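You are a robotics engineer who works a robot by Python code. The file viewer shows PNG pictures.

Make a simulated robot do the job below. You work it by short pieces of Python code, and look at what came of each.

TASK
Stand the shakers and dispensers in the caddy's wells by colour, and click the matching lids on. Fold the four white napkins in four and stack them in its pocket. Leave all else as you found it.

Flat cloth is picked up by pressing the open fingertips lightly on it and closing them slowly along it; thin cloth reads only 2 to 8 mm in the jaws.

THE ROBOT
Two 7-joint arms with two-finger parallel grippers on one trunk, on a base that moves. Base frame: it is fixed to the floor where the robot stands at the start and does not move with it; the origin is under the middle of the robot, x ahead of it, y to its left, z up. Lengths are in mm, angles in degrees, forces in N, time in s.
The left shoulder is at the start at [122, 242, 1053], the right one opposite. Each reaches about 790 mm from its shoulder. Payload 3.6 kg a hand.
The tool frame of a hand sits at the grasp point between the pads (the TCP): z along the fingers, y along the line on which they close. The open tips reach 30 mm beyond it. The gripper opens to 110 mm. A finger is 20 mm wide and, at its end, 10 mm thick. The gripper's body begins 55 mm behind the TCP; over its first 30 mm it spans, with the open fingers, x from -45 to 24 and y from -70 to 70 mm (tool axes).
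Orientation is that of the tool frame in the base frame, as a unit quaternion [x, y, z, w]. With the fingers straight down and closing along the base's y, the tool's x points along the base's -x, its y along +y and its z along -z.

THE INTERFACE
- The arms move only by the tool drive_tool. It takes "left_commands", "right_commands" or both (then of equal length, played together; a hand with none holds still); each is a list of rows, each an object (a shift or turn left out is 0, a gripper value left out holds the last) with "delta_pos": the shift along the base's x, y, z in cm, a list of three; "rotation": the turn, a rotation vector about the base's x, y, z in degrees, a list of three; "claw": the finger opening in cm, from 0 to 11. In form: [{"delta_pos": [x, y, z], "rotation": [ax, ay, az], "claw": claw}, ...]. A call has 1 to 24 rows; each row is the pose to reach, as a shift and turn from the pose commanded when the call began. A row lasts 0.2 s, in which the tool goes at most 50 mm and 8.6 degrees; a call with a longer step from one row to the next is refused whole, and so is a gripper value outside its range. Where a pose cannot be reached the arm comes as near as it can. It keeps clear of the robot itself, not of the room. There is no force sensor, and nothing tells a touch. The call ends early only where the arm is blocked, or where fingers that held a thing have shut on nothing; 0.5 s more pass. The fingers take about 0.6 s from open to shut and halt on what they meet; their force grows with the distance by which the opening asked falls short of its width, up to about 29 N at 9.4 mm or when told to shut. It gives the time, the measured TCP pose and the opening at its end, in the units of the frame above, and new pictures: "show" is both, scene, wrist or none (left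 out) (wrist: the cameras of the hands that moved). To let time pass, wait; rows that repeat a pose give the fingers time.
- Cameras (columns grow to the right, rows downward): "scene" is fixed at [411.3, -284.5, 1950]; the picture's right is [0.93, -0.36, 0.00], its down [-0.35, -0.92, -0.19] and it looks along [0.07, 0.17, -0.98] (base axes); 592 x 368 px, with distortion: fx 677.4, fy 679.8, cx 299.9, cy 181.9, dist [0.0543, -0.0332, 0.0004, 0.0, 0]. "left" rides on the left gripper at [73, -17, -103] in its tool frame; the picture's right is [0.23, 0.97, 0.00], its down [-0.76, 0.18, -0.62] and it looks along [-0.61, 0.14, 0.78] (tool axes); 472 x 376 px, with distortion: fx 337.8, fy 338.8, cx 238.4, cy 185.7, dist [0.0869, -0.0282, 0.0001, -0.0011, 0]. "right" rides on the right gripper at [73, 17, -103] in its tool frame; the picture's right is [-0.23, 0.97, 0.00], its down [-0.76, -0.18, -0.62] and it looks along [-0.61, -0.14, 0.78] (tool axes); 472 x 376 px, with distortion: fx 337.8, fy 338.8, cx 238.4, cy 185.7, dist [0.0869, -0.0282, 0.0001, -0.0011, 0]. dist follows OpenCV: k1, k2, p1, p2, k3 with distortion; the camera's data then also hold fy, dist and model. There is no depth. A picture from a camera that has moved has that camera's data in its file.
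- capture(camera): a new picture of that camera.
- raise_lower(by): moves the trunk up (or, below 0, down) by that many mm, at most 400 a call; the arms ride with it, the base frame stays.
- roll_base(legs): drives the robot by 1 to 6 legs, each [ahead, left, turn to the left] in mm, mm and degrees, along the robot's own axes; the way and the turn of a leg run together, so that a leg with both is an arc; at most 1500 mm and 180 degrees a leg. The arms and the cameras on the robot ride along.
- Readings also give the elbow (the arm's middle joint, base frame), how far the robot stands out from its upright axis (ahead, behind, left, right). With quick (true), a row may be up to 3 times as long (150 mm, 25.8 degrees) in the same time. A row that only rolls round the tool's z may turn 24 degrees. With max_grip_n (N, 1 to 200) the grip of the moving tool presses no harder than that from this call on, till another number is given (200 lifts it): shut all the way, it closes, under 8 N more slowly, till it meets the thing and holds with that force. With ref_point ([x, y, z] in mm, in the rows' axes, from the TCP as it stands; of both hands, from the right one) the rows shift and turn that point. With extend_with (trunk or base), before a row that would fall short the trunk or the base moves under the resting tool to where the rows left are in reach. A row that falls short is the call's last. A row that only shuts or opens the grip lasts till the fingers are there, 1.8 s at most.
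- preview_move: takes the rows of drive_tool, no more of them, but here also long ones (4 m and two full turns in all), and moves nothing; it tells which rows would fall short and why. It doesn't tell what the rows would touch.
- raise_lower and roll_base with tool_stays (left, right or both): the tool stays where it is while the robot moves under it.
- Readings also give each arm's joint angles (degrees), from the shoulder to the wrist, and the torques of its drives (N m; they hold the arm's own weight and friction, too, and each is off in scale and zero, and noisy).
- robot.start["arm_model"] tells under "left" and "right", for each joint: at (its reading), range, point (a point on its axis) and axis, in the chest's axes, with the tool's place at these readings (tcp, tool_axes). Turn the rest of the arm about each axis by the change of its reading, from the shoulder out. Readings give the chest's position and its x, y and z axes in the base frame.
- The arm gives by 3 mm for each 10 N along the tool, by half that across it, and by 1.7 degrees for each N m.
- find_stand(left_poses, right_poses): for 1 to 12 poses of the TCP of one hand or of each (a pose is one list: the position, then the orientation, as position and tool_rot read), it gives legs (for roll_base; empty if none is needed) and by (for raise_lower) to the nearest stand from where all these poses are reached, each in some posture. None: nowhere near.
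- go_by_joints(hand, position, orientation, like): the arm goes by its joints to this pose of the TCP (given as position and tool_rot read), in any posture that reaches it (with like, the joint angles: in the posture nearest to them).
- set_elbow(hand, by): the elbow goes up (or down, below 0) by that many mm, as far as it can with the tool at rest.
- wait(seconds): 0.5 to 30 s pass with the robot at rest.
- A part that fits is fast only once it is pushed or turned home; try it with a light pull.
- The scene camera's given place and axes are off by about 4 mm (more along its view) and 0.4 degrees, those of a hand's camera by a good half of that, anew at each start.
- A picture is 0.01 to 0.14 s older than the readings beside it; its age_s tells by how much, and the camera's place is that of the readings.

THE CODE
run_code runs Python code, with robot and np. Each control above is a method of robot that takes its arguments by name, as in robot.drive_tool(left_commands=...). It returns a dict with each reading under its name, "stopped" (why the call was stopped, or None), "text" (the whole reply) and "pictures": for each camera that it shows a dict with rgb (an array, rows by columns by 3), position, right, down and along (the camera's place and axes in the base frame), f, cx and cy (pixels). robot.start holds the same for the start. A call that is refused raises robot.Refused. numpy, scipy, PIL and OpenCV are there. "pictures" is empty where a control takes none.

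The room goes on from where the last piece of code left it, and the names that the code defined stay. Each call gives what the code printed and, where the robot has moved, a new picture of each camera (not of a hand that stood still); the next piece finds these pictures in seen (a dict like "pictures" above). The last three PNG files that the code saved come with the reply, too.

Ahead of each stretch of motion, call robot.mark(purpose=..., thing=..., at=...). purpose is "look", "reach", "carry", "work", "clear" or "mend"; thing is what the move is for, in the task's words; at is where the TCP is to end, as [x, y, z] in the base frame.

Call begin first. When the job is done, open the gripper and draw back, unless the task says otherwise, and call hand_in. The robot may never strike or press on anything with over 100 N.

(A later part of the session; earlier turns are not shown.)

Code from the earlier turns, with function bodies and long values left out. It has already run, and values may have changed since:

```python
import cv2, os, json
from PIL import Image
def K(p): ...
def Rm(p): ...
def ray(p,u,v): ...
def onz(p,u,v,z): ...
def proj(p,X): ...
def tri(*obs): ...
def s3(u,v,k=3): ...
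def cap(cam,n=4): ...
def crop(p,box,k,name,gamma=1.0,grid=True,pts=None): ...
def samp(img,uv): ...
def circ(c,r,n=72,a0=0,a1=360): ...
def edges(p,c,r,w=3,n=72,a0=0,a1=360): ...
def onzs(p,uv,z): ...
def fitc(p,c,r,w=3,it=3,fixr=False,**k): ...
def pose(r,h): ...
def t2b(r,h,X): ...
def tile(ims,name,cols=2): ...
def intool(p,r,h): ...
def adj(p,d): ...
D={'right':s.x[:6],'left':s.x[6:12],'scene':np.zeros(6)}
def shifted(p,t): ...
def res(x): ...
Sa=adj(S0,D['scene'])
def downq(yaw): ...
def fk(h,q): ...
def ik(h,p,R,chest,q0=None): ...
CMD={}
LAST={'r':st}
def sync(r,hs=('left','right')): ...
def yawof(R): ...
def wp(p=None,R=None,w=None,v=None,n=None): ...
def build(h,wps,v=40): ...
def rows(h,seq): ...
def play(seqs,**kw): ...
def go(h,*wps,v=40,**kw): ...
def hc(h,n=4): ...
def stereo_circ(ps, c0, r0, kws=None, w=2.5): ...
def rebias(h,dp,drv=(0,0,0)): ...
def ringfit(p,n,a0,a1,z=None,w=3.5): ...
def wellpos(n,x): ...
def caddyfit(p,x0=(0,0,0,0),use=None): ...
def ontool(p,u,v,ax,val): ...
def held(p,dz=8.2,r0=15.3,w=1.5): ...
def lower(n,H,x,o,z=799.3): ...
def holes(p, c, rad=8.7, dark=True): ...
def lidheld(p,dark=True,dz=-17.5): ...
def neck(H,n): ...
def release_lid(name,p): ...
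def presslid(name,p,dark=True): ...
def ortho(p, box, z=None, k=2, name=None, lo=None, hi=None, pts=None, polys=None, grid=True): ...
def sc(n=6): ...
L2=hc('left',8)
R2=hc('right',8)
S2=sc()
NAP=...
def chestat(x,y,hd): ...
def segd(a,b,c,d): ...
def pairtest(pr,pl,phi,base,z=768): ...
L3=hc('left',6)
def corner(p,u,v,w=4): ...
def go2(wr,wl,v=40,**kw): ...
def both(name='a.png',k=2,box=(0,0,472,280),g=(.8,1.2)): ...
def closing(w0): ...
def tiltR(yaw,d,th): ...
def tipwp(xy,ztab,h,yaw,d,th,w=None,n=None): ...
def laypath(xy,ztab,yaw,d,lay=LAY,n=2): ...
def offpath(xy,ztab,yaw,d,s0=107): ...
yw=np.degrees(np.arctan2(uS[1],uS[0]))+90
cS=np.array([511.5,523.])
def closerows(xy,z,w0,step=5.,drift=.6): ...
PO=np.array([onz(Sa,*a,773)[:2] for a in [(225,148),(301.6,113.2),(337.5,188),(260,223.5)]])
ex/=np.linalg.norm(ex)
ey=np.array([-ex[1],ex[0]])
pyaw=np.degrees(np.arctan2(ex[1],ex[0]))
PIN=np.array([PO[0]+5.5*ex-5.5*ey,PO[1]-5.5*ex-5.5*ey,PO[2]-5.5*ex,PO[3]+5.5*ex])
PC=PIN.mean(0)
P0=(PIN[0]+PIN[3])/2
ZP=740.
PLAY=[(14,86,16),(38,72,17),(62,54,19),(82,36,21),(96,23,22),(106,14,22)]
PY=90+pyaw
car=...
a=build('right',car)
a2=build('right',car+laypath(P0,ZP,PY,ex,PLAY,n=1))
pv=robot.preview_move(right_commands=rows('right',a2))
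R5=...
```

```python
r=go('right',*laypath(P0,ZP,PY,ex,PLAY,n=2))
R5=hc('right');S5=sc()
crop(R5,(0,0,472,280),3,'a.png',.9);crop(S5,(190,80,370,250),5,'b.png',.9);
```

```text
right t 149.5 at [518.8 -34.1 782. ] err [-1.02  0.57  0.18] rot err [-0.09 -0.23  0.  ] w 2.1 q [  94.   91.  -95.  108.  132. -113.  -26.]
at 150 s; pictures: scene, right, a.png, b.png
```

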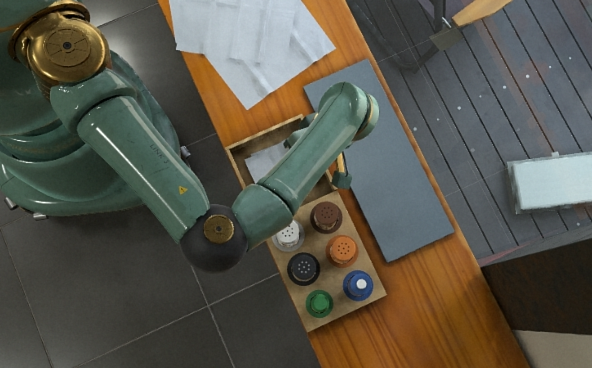

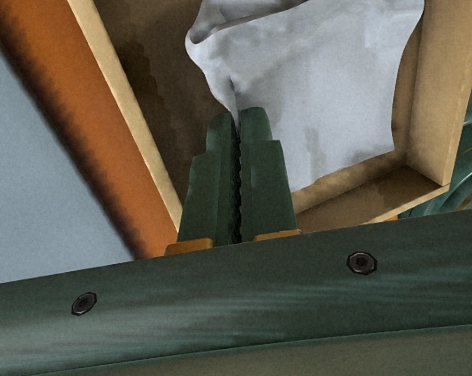

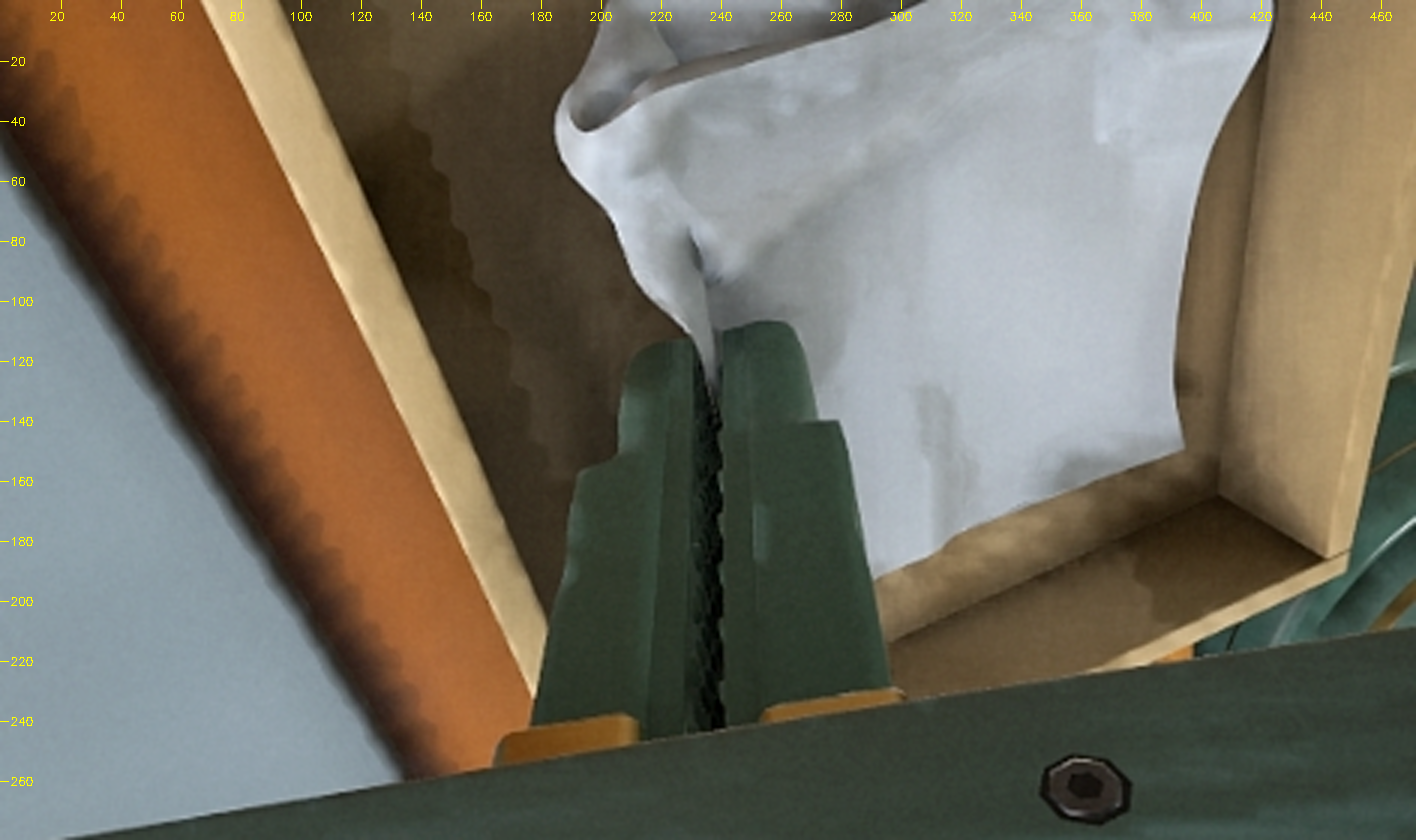

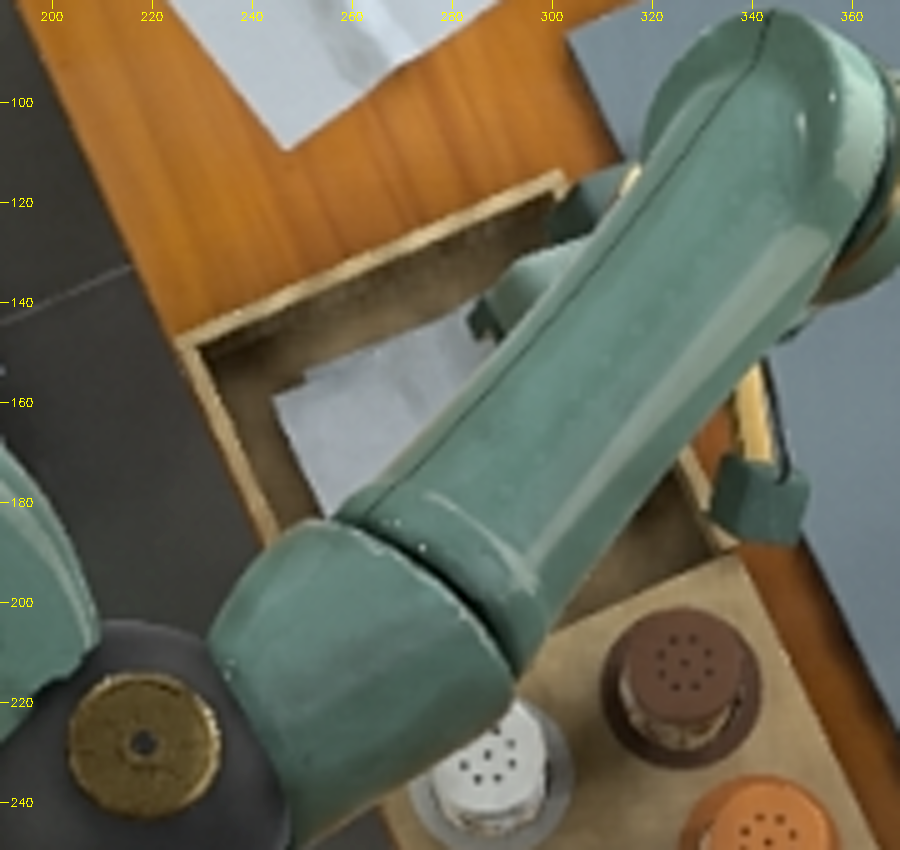

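```python
for uv in [(92,0),(182,210)]: print((onz(R5,*uv,772)[:2]-P0)@ex)
robot.mark(purpose='clear',thing='first white napkin',at=[520,-35,870])
def pocket_off(z): return [tipwp(P0+105*ex,z,16,PY,ex,22,w=17,n=1),tipwp(P0+110*ex,z,28,PY,ex,22,w=20,n=2),tipwp(P0+122*ex,z,52,PY,ex,18,w=24,n=2),tipwp(P0+95*ex-15*ey,z,120,PY,ex,0,w=60,n=3)]
r=go('right',*pocket_off(ZP))
R5=hc('right');S5=sc()
crop(R5,(0,0,472,280),3,'a.png',.9);crop(S5,(190,80,370,250),5,'b.png',.9);
```

```text
139.78900588019164
141.49234362118443
right t 152.0 at [498.4 -51.4 889.9] err [-0.32 -0.16 -0.1 ] rot err [-0.08 -0.08  0.07] w 60.1 q [ 108.  111.  -86.  126.  132. -117.  -25.]
at 152 s; pictures: scene, right, a.png, b.png
```

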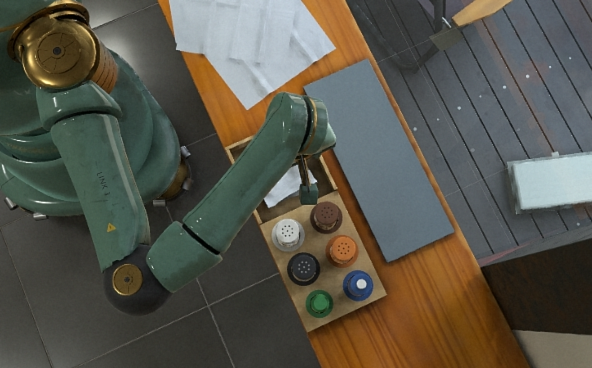

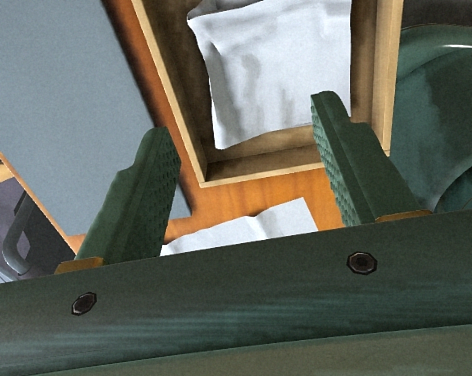

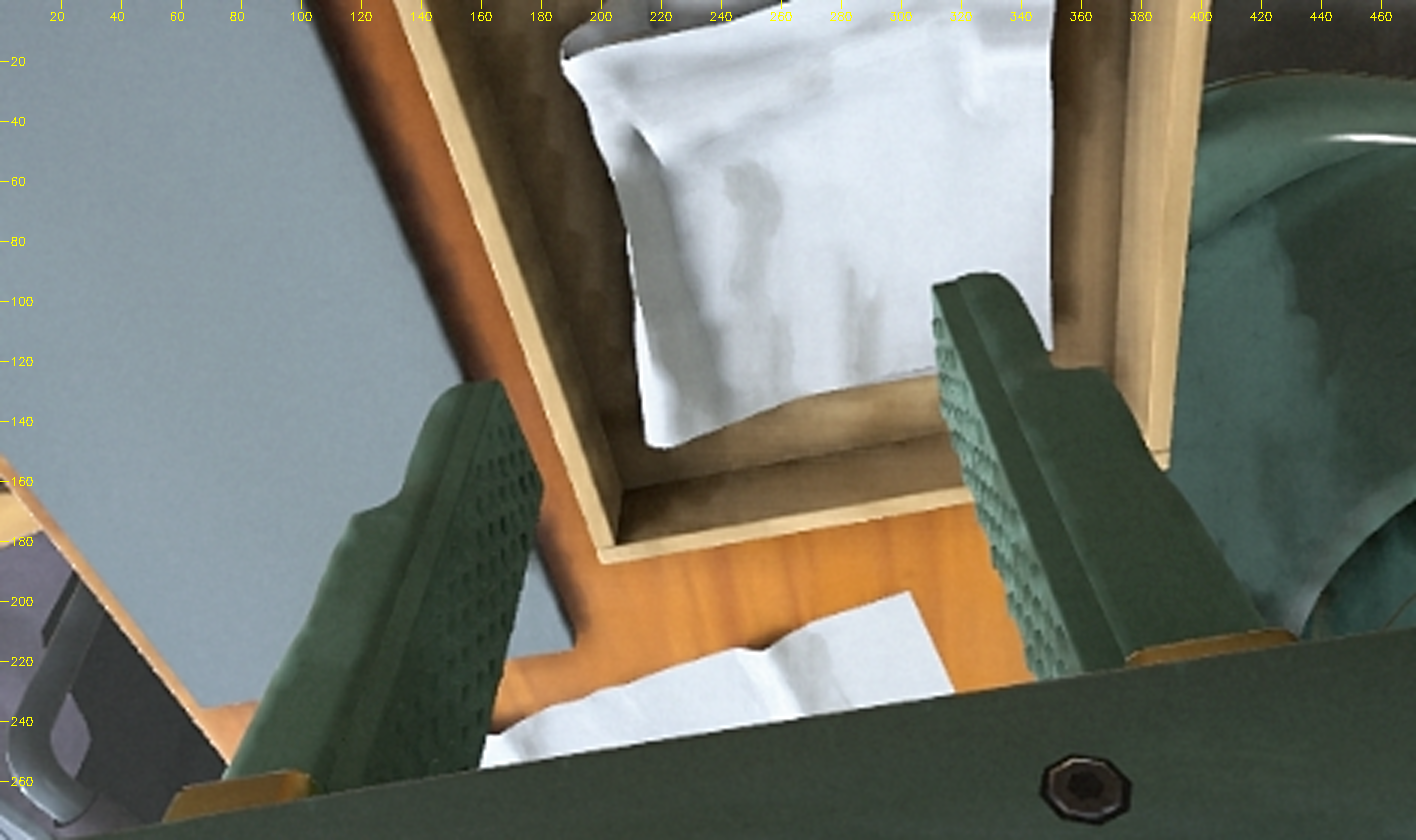

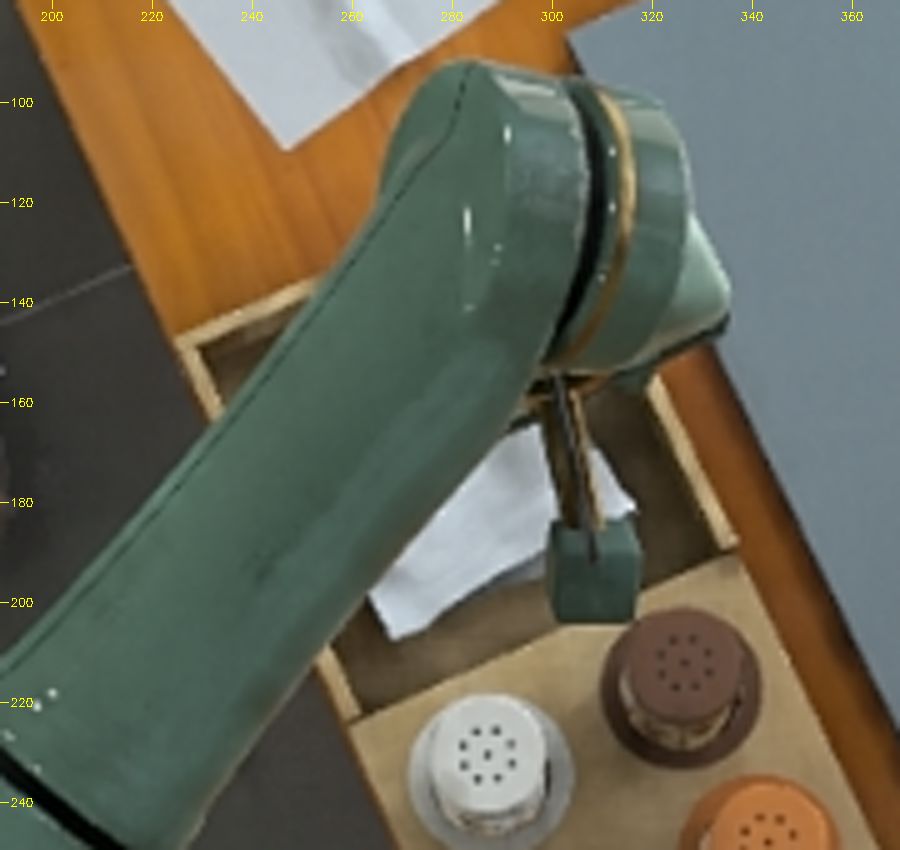

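```python
robot.mark(purpose='reach',thing='second white napkin',at=[512,447,766])
a=build('right',[wp([520,60,890],80,70),wp([512,206,860],67,73)]);b=build('left',[wp([505,462,870],-100.5,110,n=8)])
pv=robot.preview_move(right_commands=rows('right',a+[a[-1]]*(len(b)-len(a))),left_commands=rows('left',b));print(pv['text'])
r=play({'right':a,'left':b})
L6,R6=both('b.png');S6=sc()
B=(350,700,150,520)
tile([ortho(L6,B,z=738,lo=60,hi=200,polys=[NAP['C'],NAP['B']]),ortho(R6,B,z=739,lo=100,hi=255,polys=[NAP['C'],NAP['B']])],'a.png')
ortho(S6,(370,580,-140,70),z=748,k=4,name='c.png');
```

```text
every row is in reach
right t 154.1 at [511.1 206.4 860. ] err [-0.9  0.4  0. ] rot err [ 0.06 -0.1   0.16] w 73.1 q [ 102.   65.  -86.  136.  125. -111.   55.]
left t 154.1 at [504.4 461.8 870.3] err [-0.6 -0.2  0.3] rot err [-0.01 -0.16 -0.05] w 109.8 q [  96.   12.  -77.  104.  128. -128.   20.]
at 154 s; pictures: scene, right, left, b.png, a.png, c.png
```

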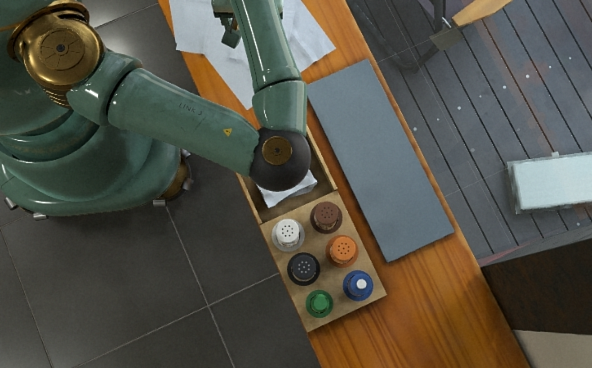

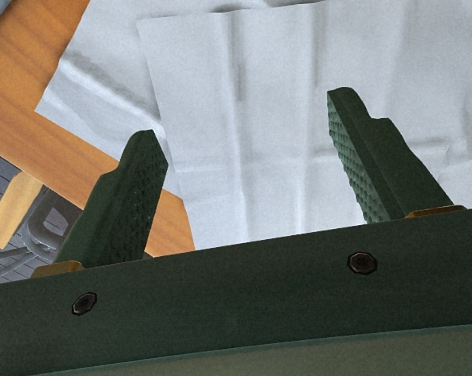

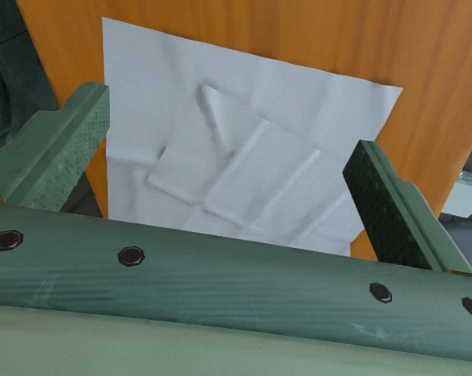

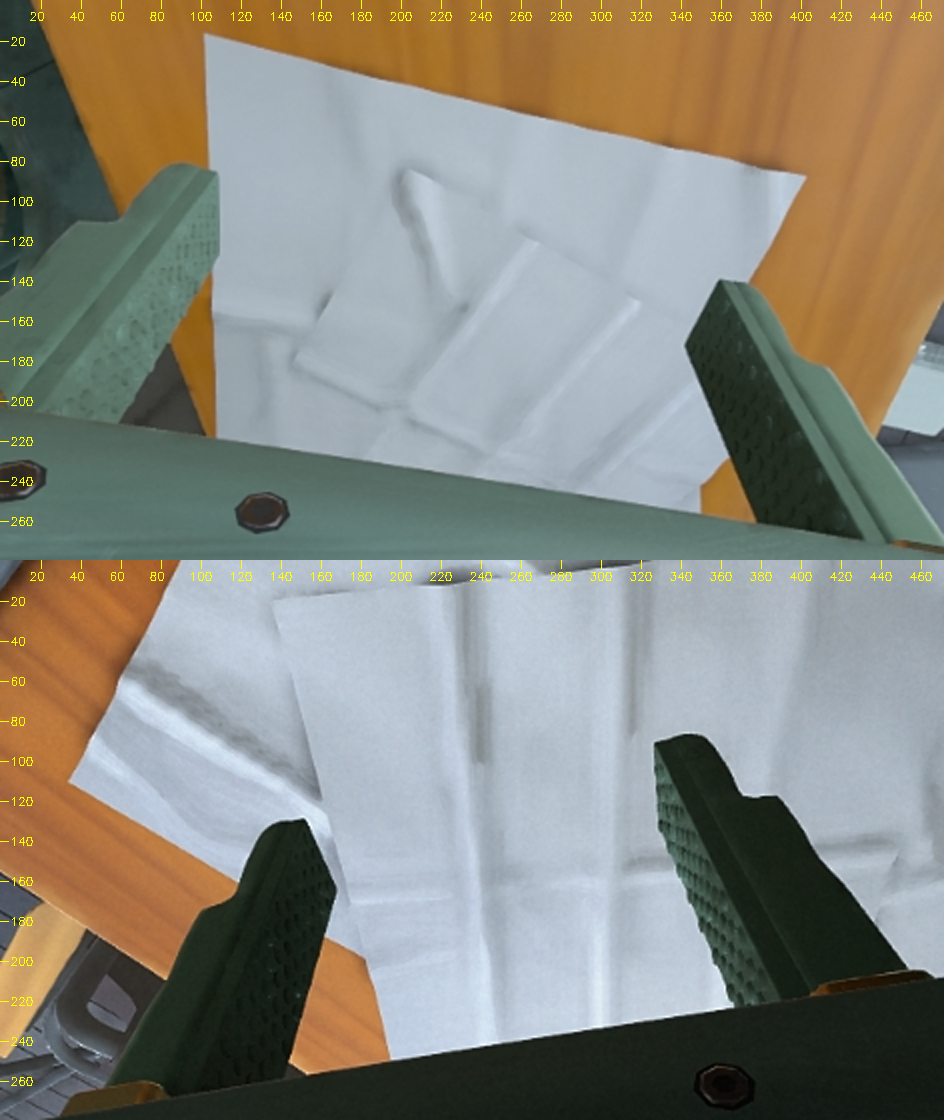

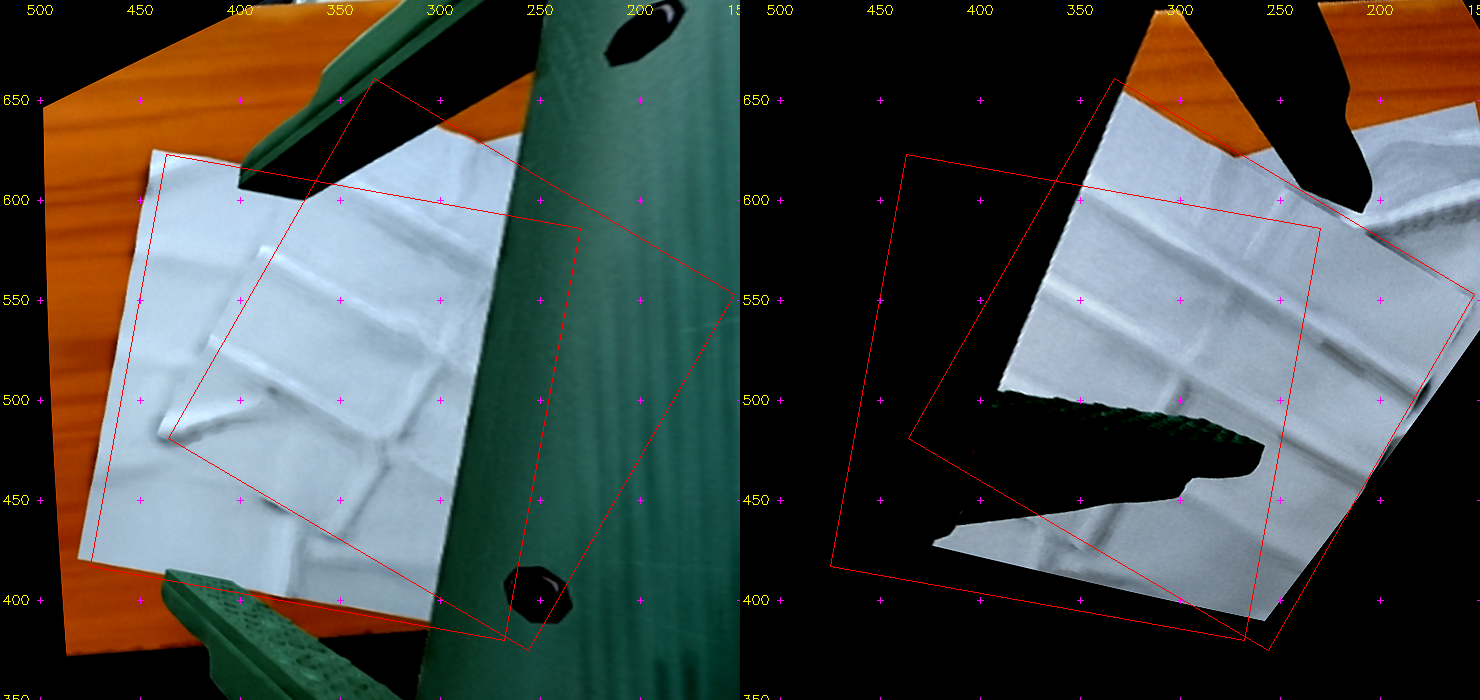

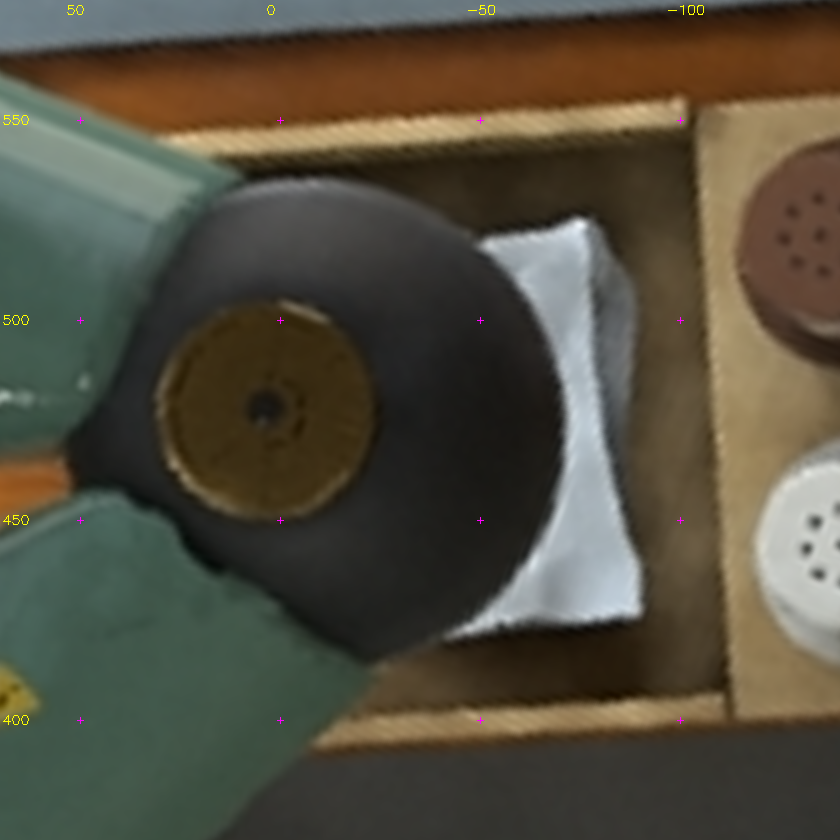

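```python
pl=np.array([514,449.]);pr=np.array([510,204.])
r=go2([wp([*pr,778],n=3),wp([*pr,764.5],n=3)],[wp([*pl,778],n=3),wp([*pl,763.5],n=3)])
print(r['left_joint torques'],r['right_joint torques'])
L5,R5=both()
```

```text
right t 155.8 at [509.9 203.8 766.8] err [-0.1 -0.2  2.3] rot err [ 0.22  0.29 -0.  ] w 72.9 q [  87.   64.  -90.  133.  103. -100.   48.]
left t 155.8 at [513.9 448.8 765.2] err [-0.1 -0.2  1.7] rot err [ 0.07 -0.09 -0.05] w 109.8 q [  80.    9.  -78.   97.  108. -124.   10.]
[11.16, -2.97, 4.81, 2.33, -0.02, 0.05, 0.05] [8.36, 1.7, 5.18, 1.76, -0.29, -0.06, 0.11]
at 156 s; pictures: scene, right, left, a.png
```

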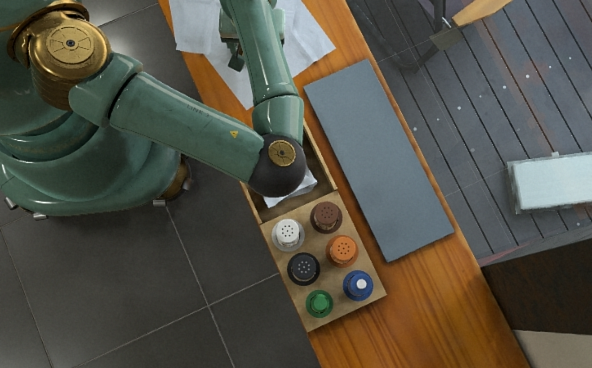

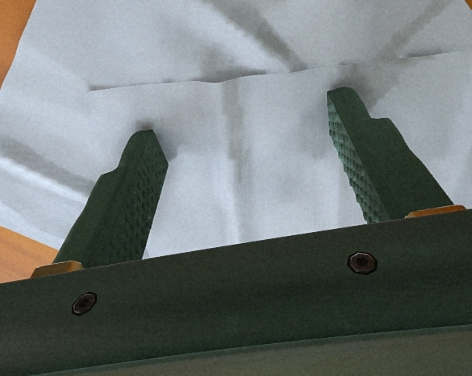

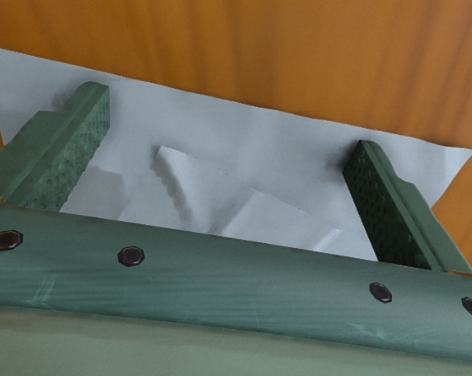

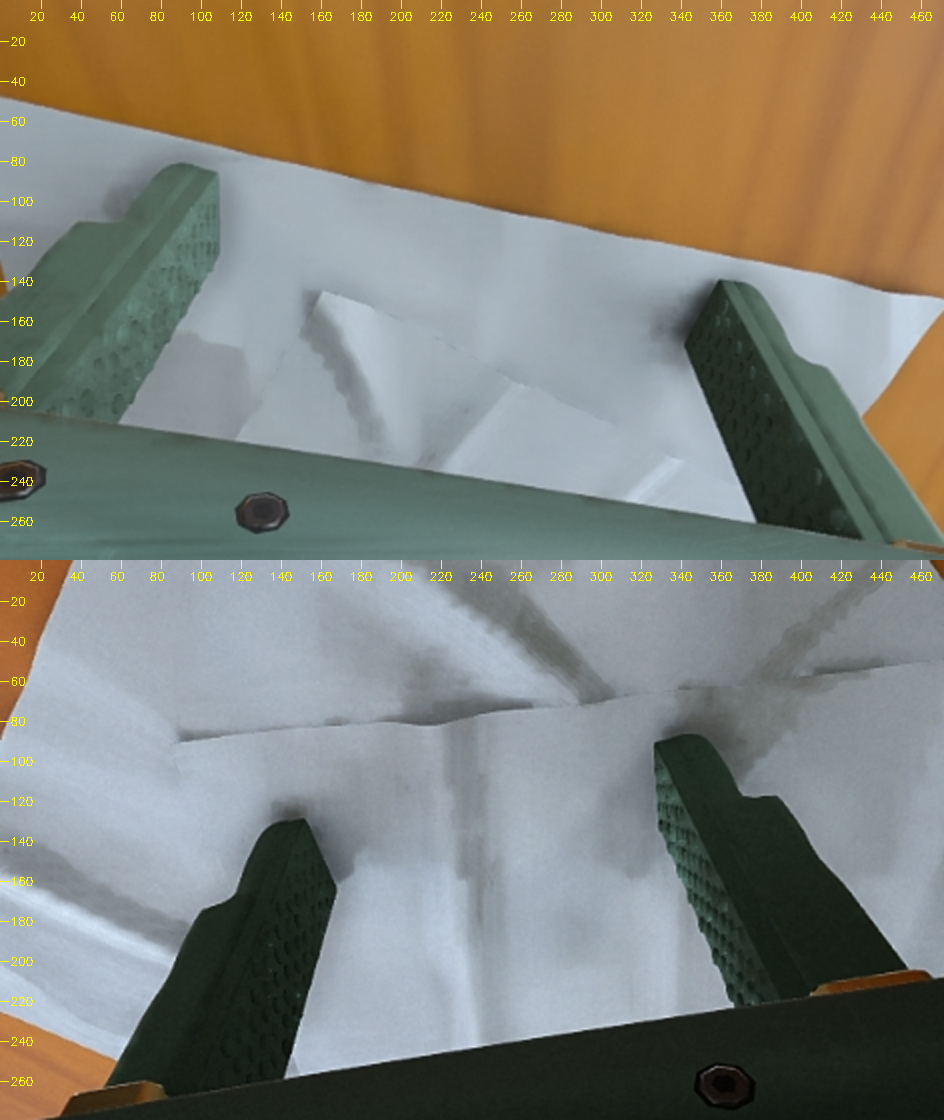

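```python
robot.mark(purpose='work',thing='second white napkin',at=[514,612,765])
r=go('left',wp([514,452,762.6],n=1),wp([514,499,762.6],v=14))
L5,R5=both()
```

```text
left t 157.2 at [514.  496.9 765.1] err [ 0.  -2.1  2.5] rot err [0.18 0.15 0.11] w 109.8 q [  79.   17.  -76.  101.  108. -124.    6.]
at 157 s; pictures: scene, left, a.png
```

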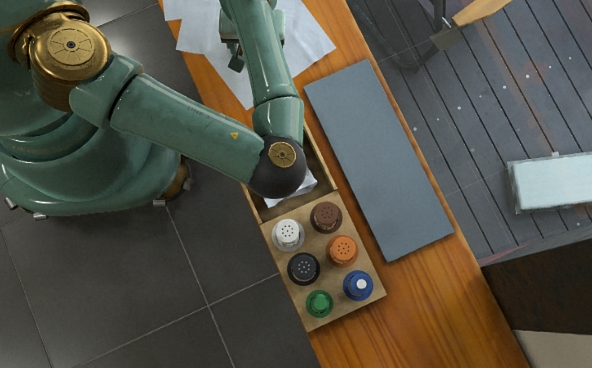

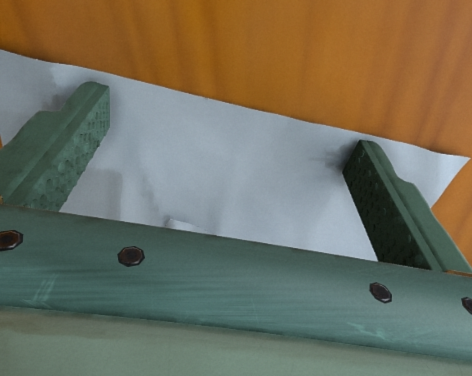

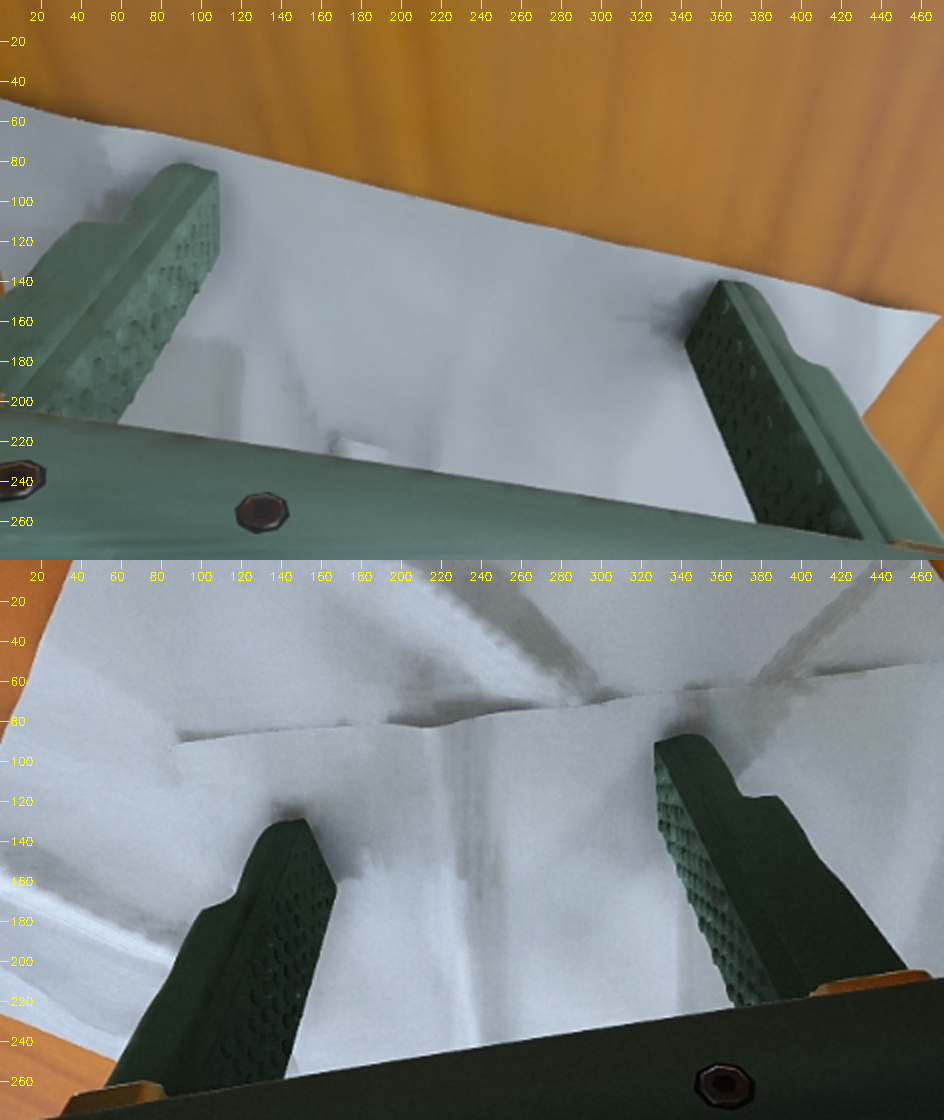

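```python
r=go('left',wp([514,635,762.8],v=22))
L5,R5=both('c.png')
sh=np.array([0,r['left_position'][1]-448.8]);print(sh)
uC=np.array([204,-37.]);uC/=np.linalg.norm(uC);vC=np.array([-uC[1],uC[0]])
cC=np.array([523,462.5])-105.5*vC+sh;print(cC)
phi=np.degrees(np.arctan2(-uC[1],-uC[0]))
robot.mark(purpose='reach',thing='second white napkin',at=[*(cC+75*uC),768])
a=build('right',[wp([510,204,800],n=1),wp([530,260,850],85,60),wp([*(cC+75*uC),860],phi,42)])
b=build('left',[wp([514,635,800],n=1),wp([470,600,850],-70,70),wp([*(cC-75*uC),860],phi-180,42)])
n=max(len(a),len(b));a+=[a[-1]]*(n-len(a));b+=[b[-1]]*(n-len(b))
pv=robot.preview_move(right_commands=rows('right',a),left_commands=rows('left',b));print(n,pv['text'])
if 'every row' in pv['text']:
    r=play({'right':a,'left':b})
    L4,R4=both('b.png')
    def sq(c,u,h=105.5):
        v=np.array([-u[1],u[0]]);return [c+h*(i*u+j*v) for i,j in((1,1),(1,-1),(-1,-1),(-1,1))]
    B=(360,680,380,700)
    tile([ortho(L4,B,z=736.5,lo=30,hi=230,polys=[sq(cC,uC)]),ortho(R4,B,z=739,lo=30,hi=255,polys=[sq(cC,uC)])],'a.png')
```

```text
STOPPED stopped in row 2 (left hand): the arm was blocked; the commanded pose is now the measured one time_s: 158.8
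left_position: [515.7, 509.4, 766.5]
left_tool_rot: [0.769, 0.639, 0.001, 0.0]
left_width: 109.8
left_joint angles: [81.8, 19.1, -78.6, 101.6, 108.4, -120.0, 4.1]
left_joint torques: [15.58, -0.22, 6.2, 2.08, 0.02, 0.03, -0.04]
left_elbow: [362.9, 754.1, 932.0]
right_position: [510.0, 204.6, 767.2]
right_tool_rot: [-0.551, 0.834, 0.003, 0.002]
right_width: 72.9
right_joint angles: [86.8, 64.5, -89.4, 133.0, 102.6, -99.6, 48.2]
right_joint torques: [9.58, 1.37, 6.39, 2.01, 0.09, -0.14, 0.06]
right_elbow: [454.0, -77.8, 999.9]
left joints allow a turn about the tool's z of: [190.0, -180.0]
trunk travel left (down, up): [-173.0, 590.0]
robot x, y, heading: [58.9, 340.5, 15.1]
stands out: [550.0, 320.0, 370.0, 570.0]
chest position: [158.3, 370.9, 1059.7]
chest axes: [[0.926, 0.2484, -0.2844], [-0.259, 0.9659, 0.0001], [0.2748, 0.0736, 0.9587]]
stopped in row 2 (left hand): the arm was blocked; the commanded pose is now the measured one
left t 158.8 at [515.7 509.4 766.5] err [0. 0. 0.] rot err [0. 0. 0.] w 109.8 q [  82.   19.  -79.  102.  108. -120.    4.]
[ 0.  60.6]
[504.17 419.29]
15 every row is in reach
Traceback (most recent call last):
  File "code66", line 14, in <module>
    r=play({'right':a,'left':b})
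  File "code11", line 29, in play
    r=robot.drive_tool(**{h+'_commands':rows(h,s[i:i+24]) for h,s in seqs.items()},**kw); LAST['r']=r
Refused: row 1 steps farther than a row can; nothing moved
at 159 s; pictures: scene, left, c.png
```

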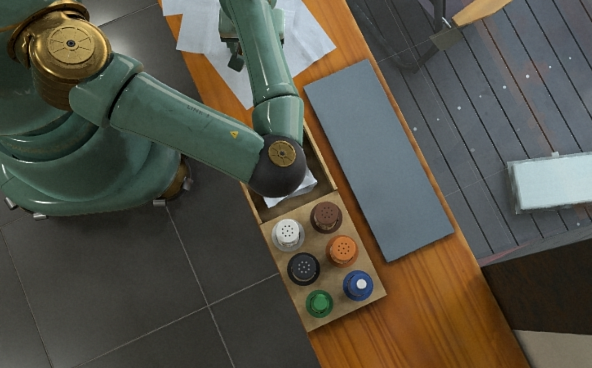

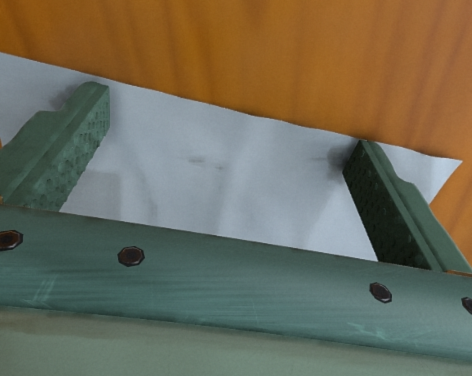

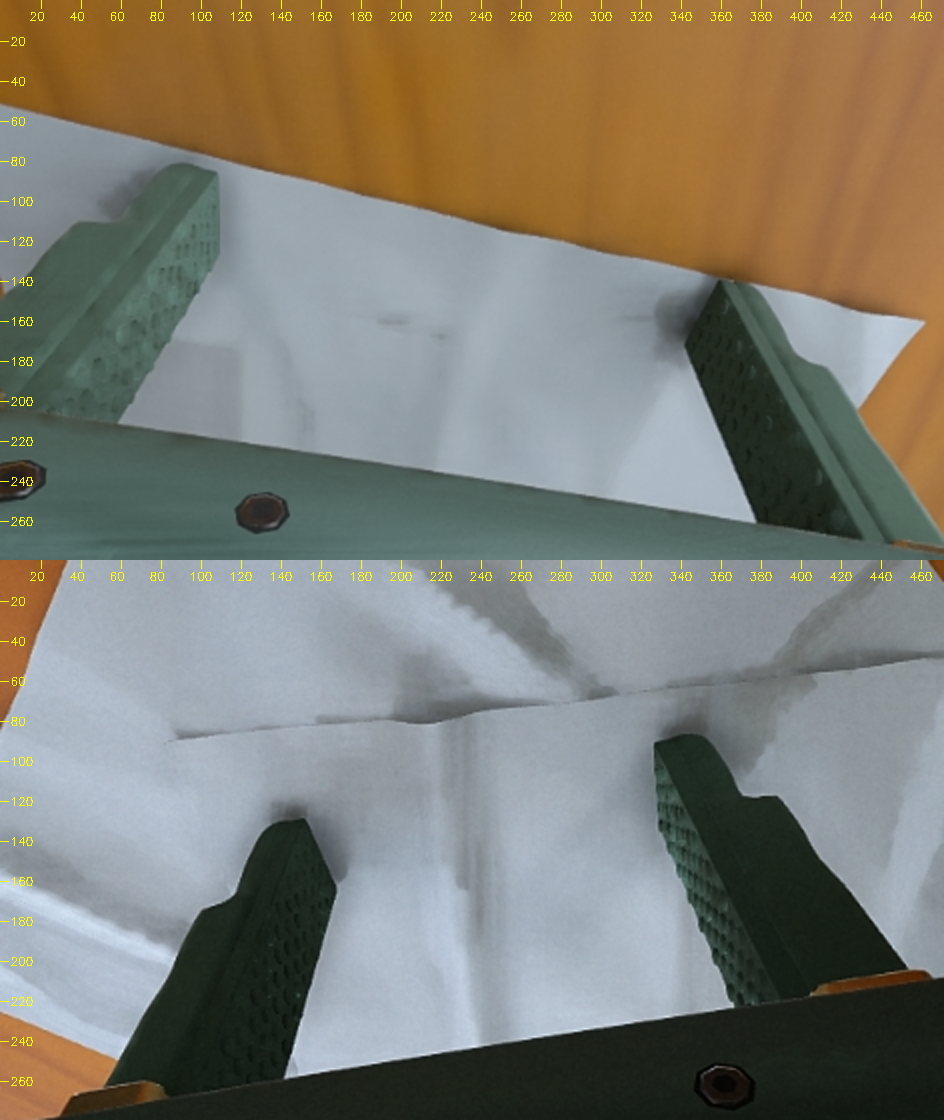

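```python
print(sorted(os.listdir('pics'))[-12:],len(os.listdir('pics')))
crop(L3,(200,0,472,160),5,'a.png',.6);crop(L2,(280,0,472,90),6,'b.png',.6)
print(L2['position'],L3['position'])
```

```text
['530_right.json', '530_right.png', '531_right.json', '531_right.png', '532_right.json', '532_right.png', '535_left.json', '535_left.png', '535_right.json', '535_right.png', '535_scene.json', '535_scene.png'] 1104
[ 304.9   331.86 1123.32] [ 281.94  491.69 1123.32]
at 159 s; pictures: a.png, b.png
```

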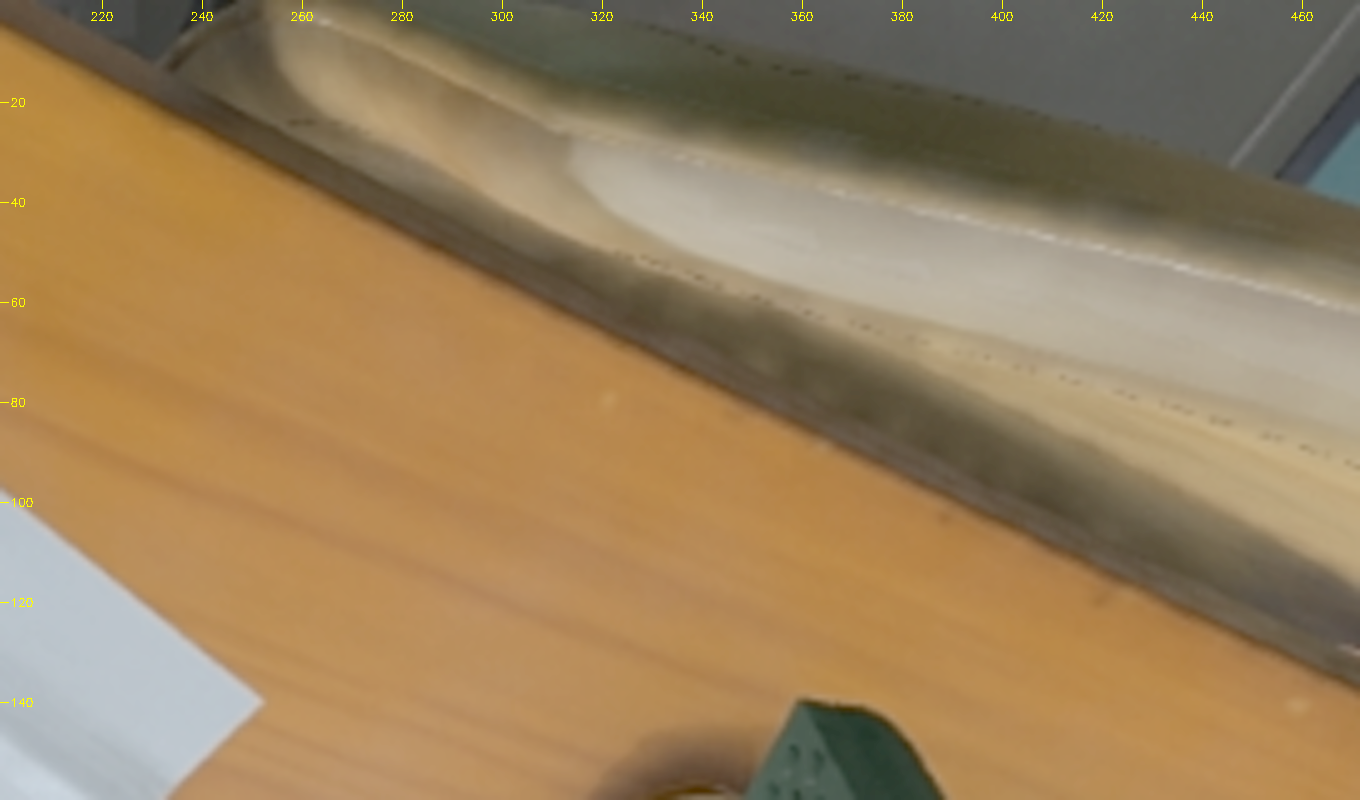

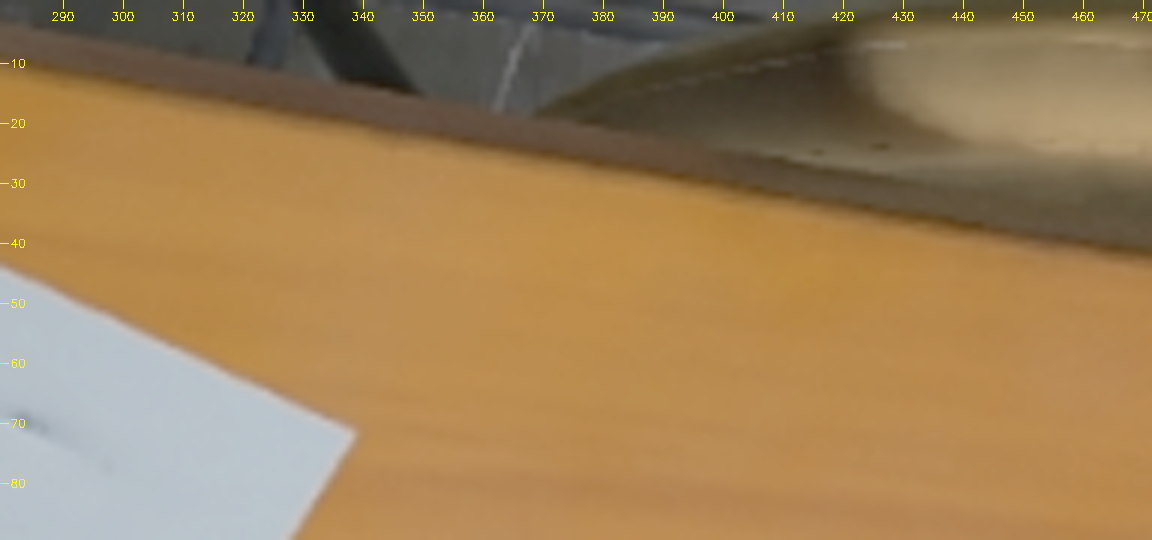

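```python
import glob
def loadpic(f):
    j=json.load(open(f)); j={k:(np.array(v) if isinstance(v,list) else v) for k,v in j.items()}; j['rgb']=np.array(Image.open(f[:-4]+'png').convert('RGB')); return j
fs=sorted(glob.glob('pics/*_left.json'));print(open(fs[-1]).read()[:600])
cand=[f for f in fs if np.linalg.norm(np.array(json.load(open(f))['position'])[:2]-[320,735])<40];print(cand[:2],cand[-1:])
Lc=adj(loadpic(cand[0]),D['left']);print(Lc['position'])
print(tri((L2,423,8),(L3,255,6)))
for z in (600,738,800,850,900):
    print(z,[onz(L3,*uv,z)[:2].round() for uv in [(260,5),(320,28),(400,45),(470,62)]],[onz(Lc,*uv,z)[:2].round() for uv in [(0,160),(60,120),(120,97),(0,0),(140,0)]])
crop(Lc,(0,0,260,220),5,'a.png',.7);
```

```text
{"position": [511.7, 583.1, 869.4], "right": [0.9989, 0.0466, 0.0039], "down": [0.0341, -0.7827, 0.6214], "along": [0.032, -0.6206, -0.7835], "f": 337.8, "cx": 238.4, "cy": 185.7, "fy": 338.8, "dist": [0.0869, -0.0282, 0.0001, -0.0011, 0], "model": "radial", "age_s": 0.039}
['pics/408_left.json', 'pics/409_left.json'] ['pics/486_left.json']
[319.39 737.04 993.83]
(array([346. , 546.7, 707.6]), [0.8, 0.8])
600 [array([359., 566.]), array([344., 657.]), array([309., 774.]), array([280., 883.])] [array([339., 318.]), array([350., 433.]), array([374., 517.]), array([237., 501.]), array([318., 614.])]
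738 [array([339., 547.]), array([328., 613.]), array([302., 699.]), array([281., 780.])] [array([332., 465.]), array([339., 539.]), array([355., 594.]), array([266., 584.]), array([318., 657.])]
800 [array([330., 538.]), array([320., 594.]), array([299., 666.]), array([281., 733.])] [array([329., 531.]), array([334., 587.]), array([346., 629.]), array([279., 621.]), array([319., 676.])]
850 [array([322., 531.]), array([314., 578.]), array([296., 639.]), array([281., 696.])] [array([327., 584.]), array([331., 626.]), array([339., 657.]), array([289., 651.]), array([319., 692.])]
900 [array([315., 524.]), array([308., 562.]), array([293., 612.]), array([281., 659.])] [array([324., 637.]), array([327., 665.]), array([332., 685.]), array([300., 681.]), array([319., 708.])]
at 159 s; pictures: a.png
```

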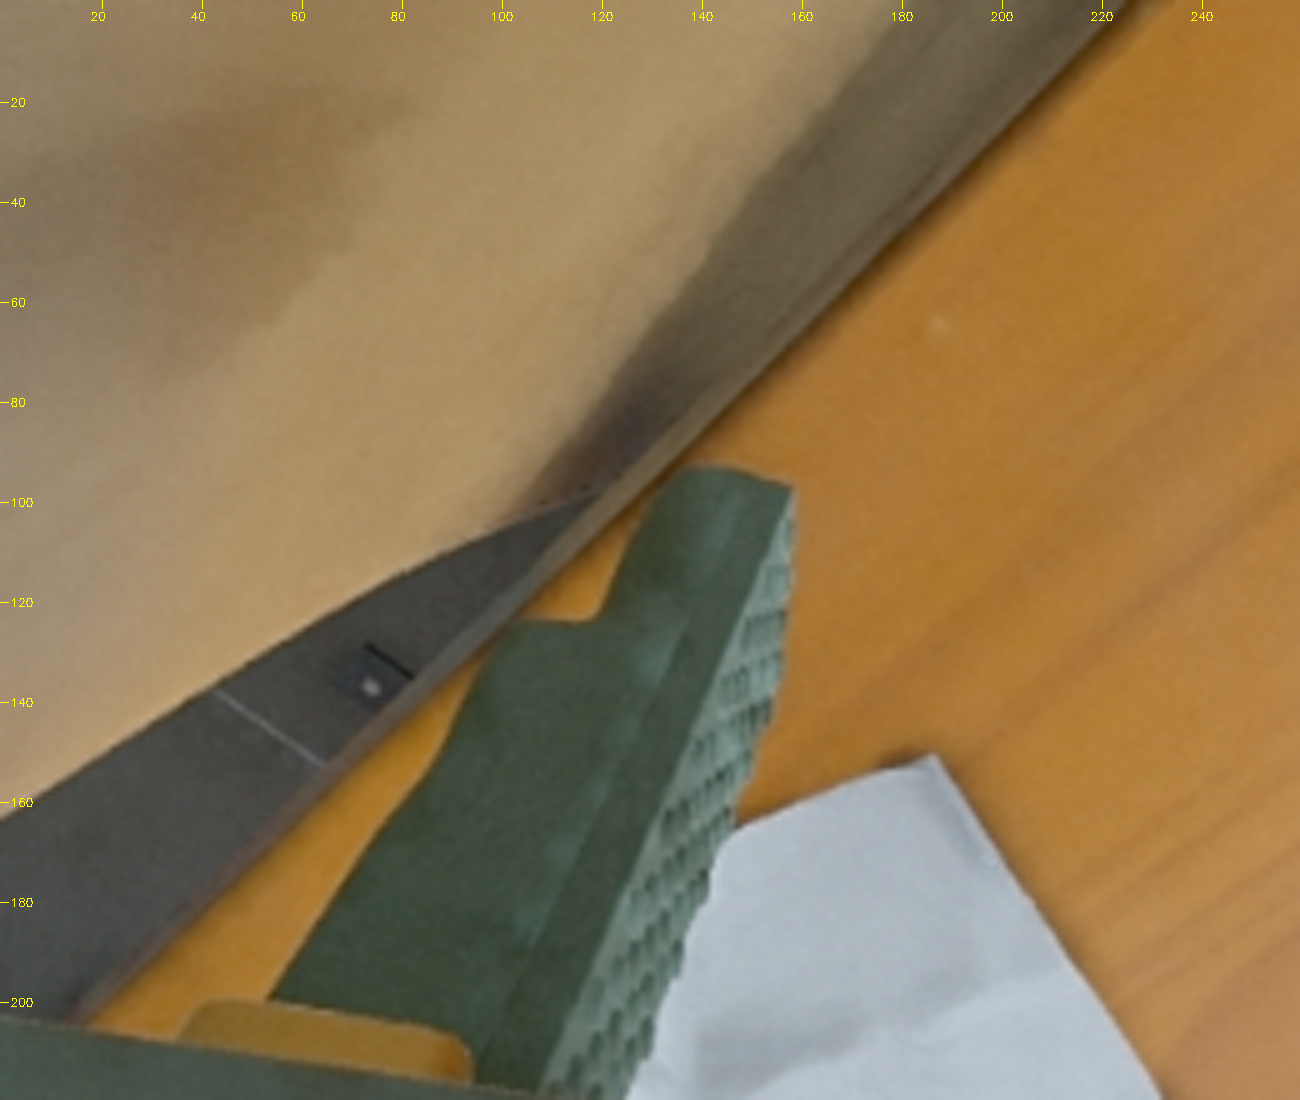

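```python
class Stop(Exception): pass
def play(seqs,**kw):
    n=max(len(s) for s in seqs.values())
    seqs={h:s+[s[-1]]*(n-len(s)) for h,s in seqs.items()}
    for i in range(0,n,24):
        r=robot.drive_tool(**{h+'_commands':rows(h,s[i:i+24]) for h,s in seqs.items()},**kw); LAST['r']=r
        for h,s in seqs.items(): CMD[h]=list(s[i:i+24][-1])
        if r['stopped']:
            print('STOPPED',r['text'])
            for h in seqs: w=CMD[h][2];sync(r,[h]);CMD[h][2]=w
            raise Stop(r['stopped'])
    for h in seqs:
        p,R=pose(r,h); print(h,'t',r['time_s'],'at',p,'err',p-CMD[h][0],'rot err',np.degrees((R*CMD[h][1].inv()).as_rotvec()),'w',r[h+'_width'],'q',np.round(r[h+'_joint angles']),'elbow',np.round(r[h+'_elbow']))
    return r
robot.mark(purpose='mend',thing='left elbow clear of the chair',at=list(CMD['left'][0]))
r=robot.set_elbow(hand='left',by=140);LAST['r']=r;print(r['text'])
```

```text
time_s: 160.0
left_position: [515.6, 509.0, 766.9]
left_tool_rot: [0.768, 0.64, 0.001, 0.0]
left_width: 109.8
left_joint angles: [110.7, 16.3, -113.0, 101.5, 112.4, -80.3, -8.1]
left_joint torques: [15.6, 0.09, 5.46, -0.47, -0.03, 0.07, 0.0]
left_elbow: [393.9, 748.0, 1066.0]
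right_position: [510.0, 204.4, 767.2]
right_tool_rot: [-0.551, 0.834, 0.004, 0.003]
right_width: 73.1
right_joint angles: [86.6, 64.4, -89.5, 132.8, 102.5, -99.4, 48.1]
right_joint torques: [9.26, 1.34, 6.01, 1.77, -0.02, -0.09, 0.03]
right_elbow: [453.9, -77.8, 1001.1]
trunk travel left (down, up): [-173.0, 590.0]
robot x, y, heading: [59.0, 340.4, 15.1]
stands out: [550.0, 320.0, 360.0, 570.0]
chest position: [157.8, 370.7, 1060.4]
chest axes: [[0.9263, 0.2483, -0.2833], [-0.2588, 0.9659, 0.0003], [0.2737, 0.0731, 0.959]]
at 160 s; pictures: scene
```

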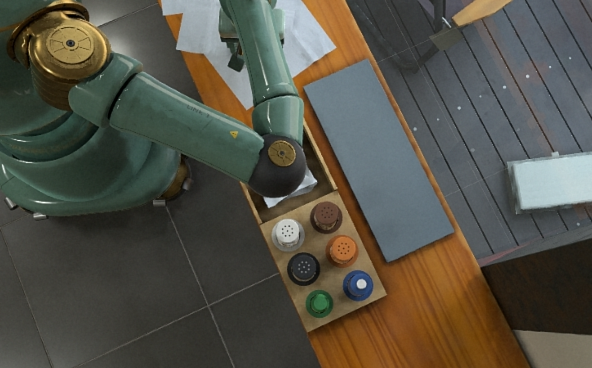

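```python
sync(r,['left']);CMD['left'][2]=110
robot.mark(purpose='work',thing='second white napkin',at=[514,635,765])
r=go('left',wp([515,508,763],-100.5,n=1))
print(r['left_joint torques'])
zc=r['left_position'][2]
if zc-763>1:
    r=go('left',wp([514,636,zc-2.5],v=15))
L5,R5=both()
```

```text
left t 160.5 at [515.6 508.7 766.5] err [0.6 0.7 3.5] rot err [ 0.18  0.15 -0.05] w 109.8 q [ 110.   16. -113.  101.  113.  -81.   -8.] elbow [ 394.  747. 1065.]
[11.16, -0.6, 3.11, -0.04, 0.07, 0.65, 0.08]
left t 162.7 at [514.2 635.2 766.3] err [ 0.2 -0.8  2.3] rot err [-0.06  0.25 -0.05] w 109.9 q [ 110.   36. -113.  104.  112.  -82.  -24.] elbow [ 332.  833. 1062.]
at 163 s; pictures: scene, left, a.png
```

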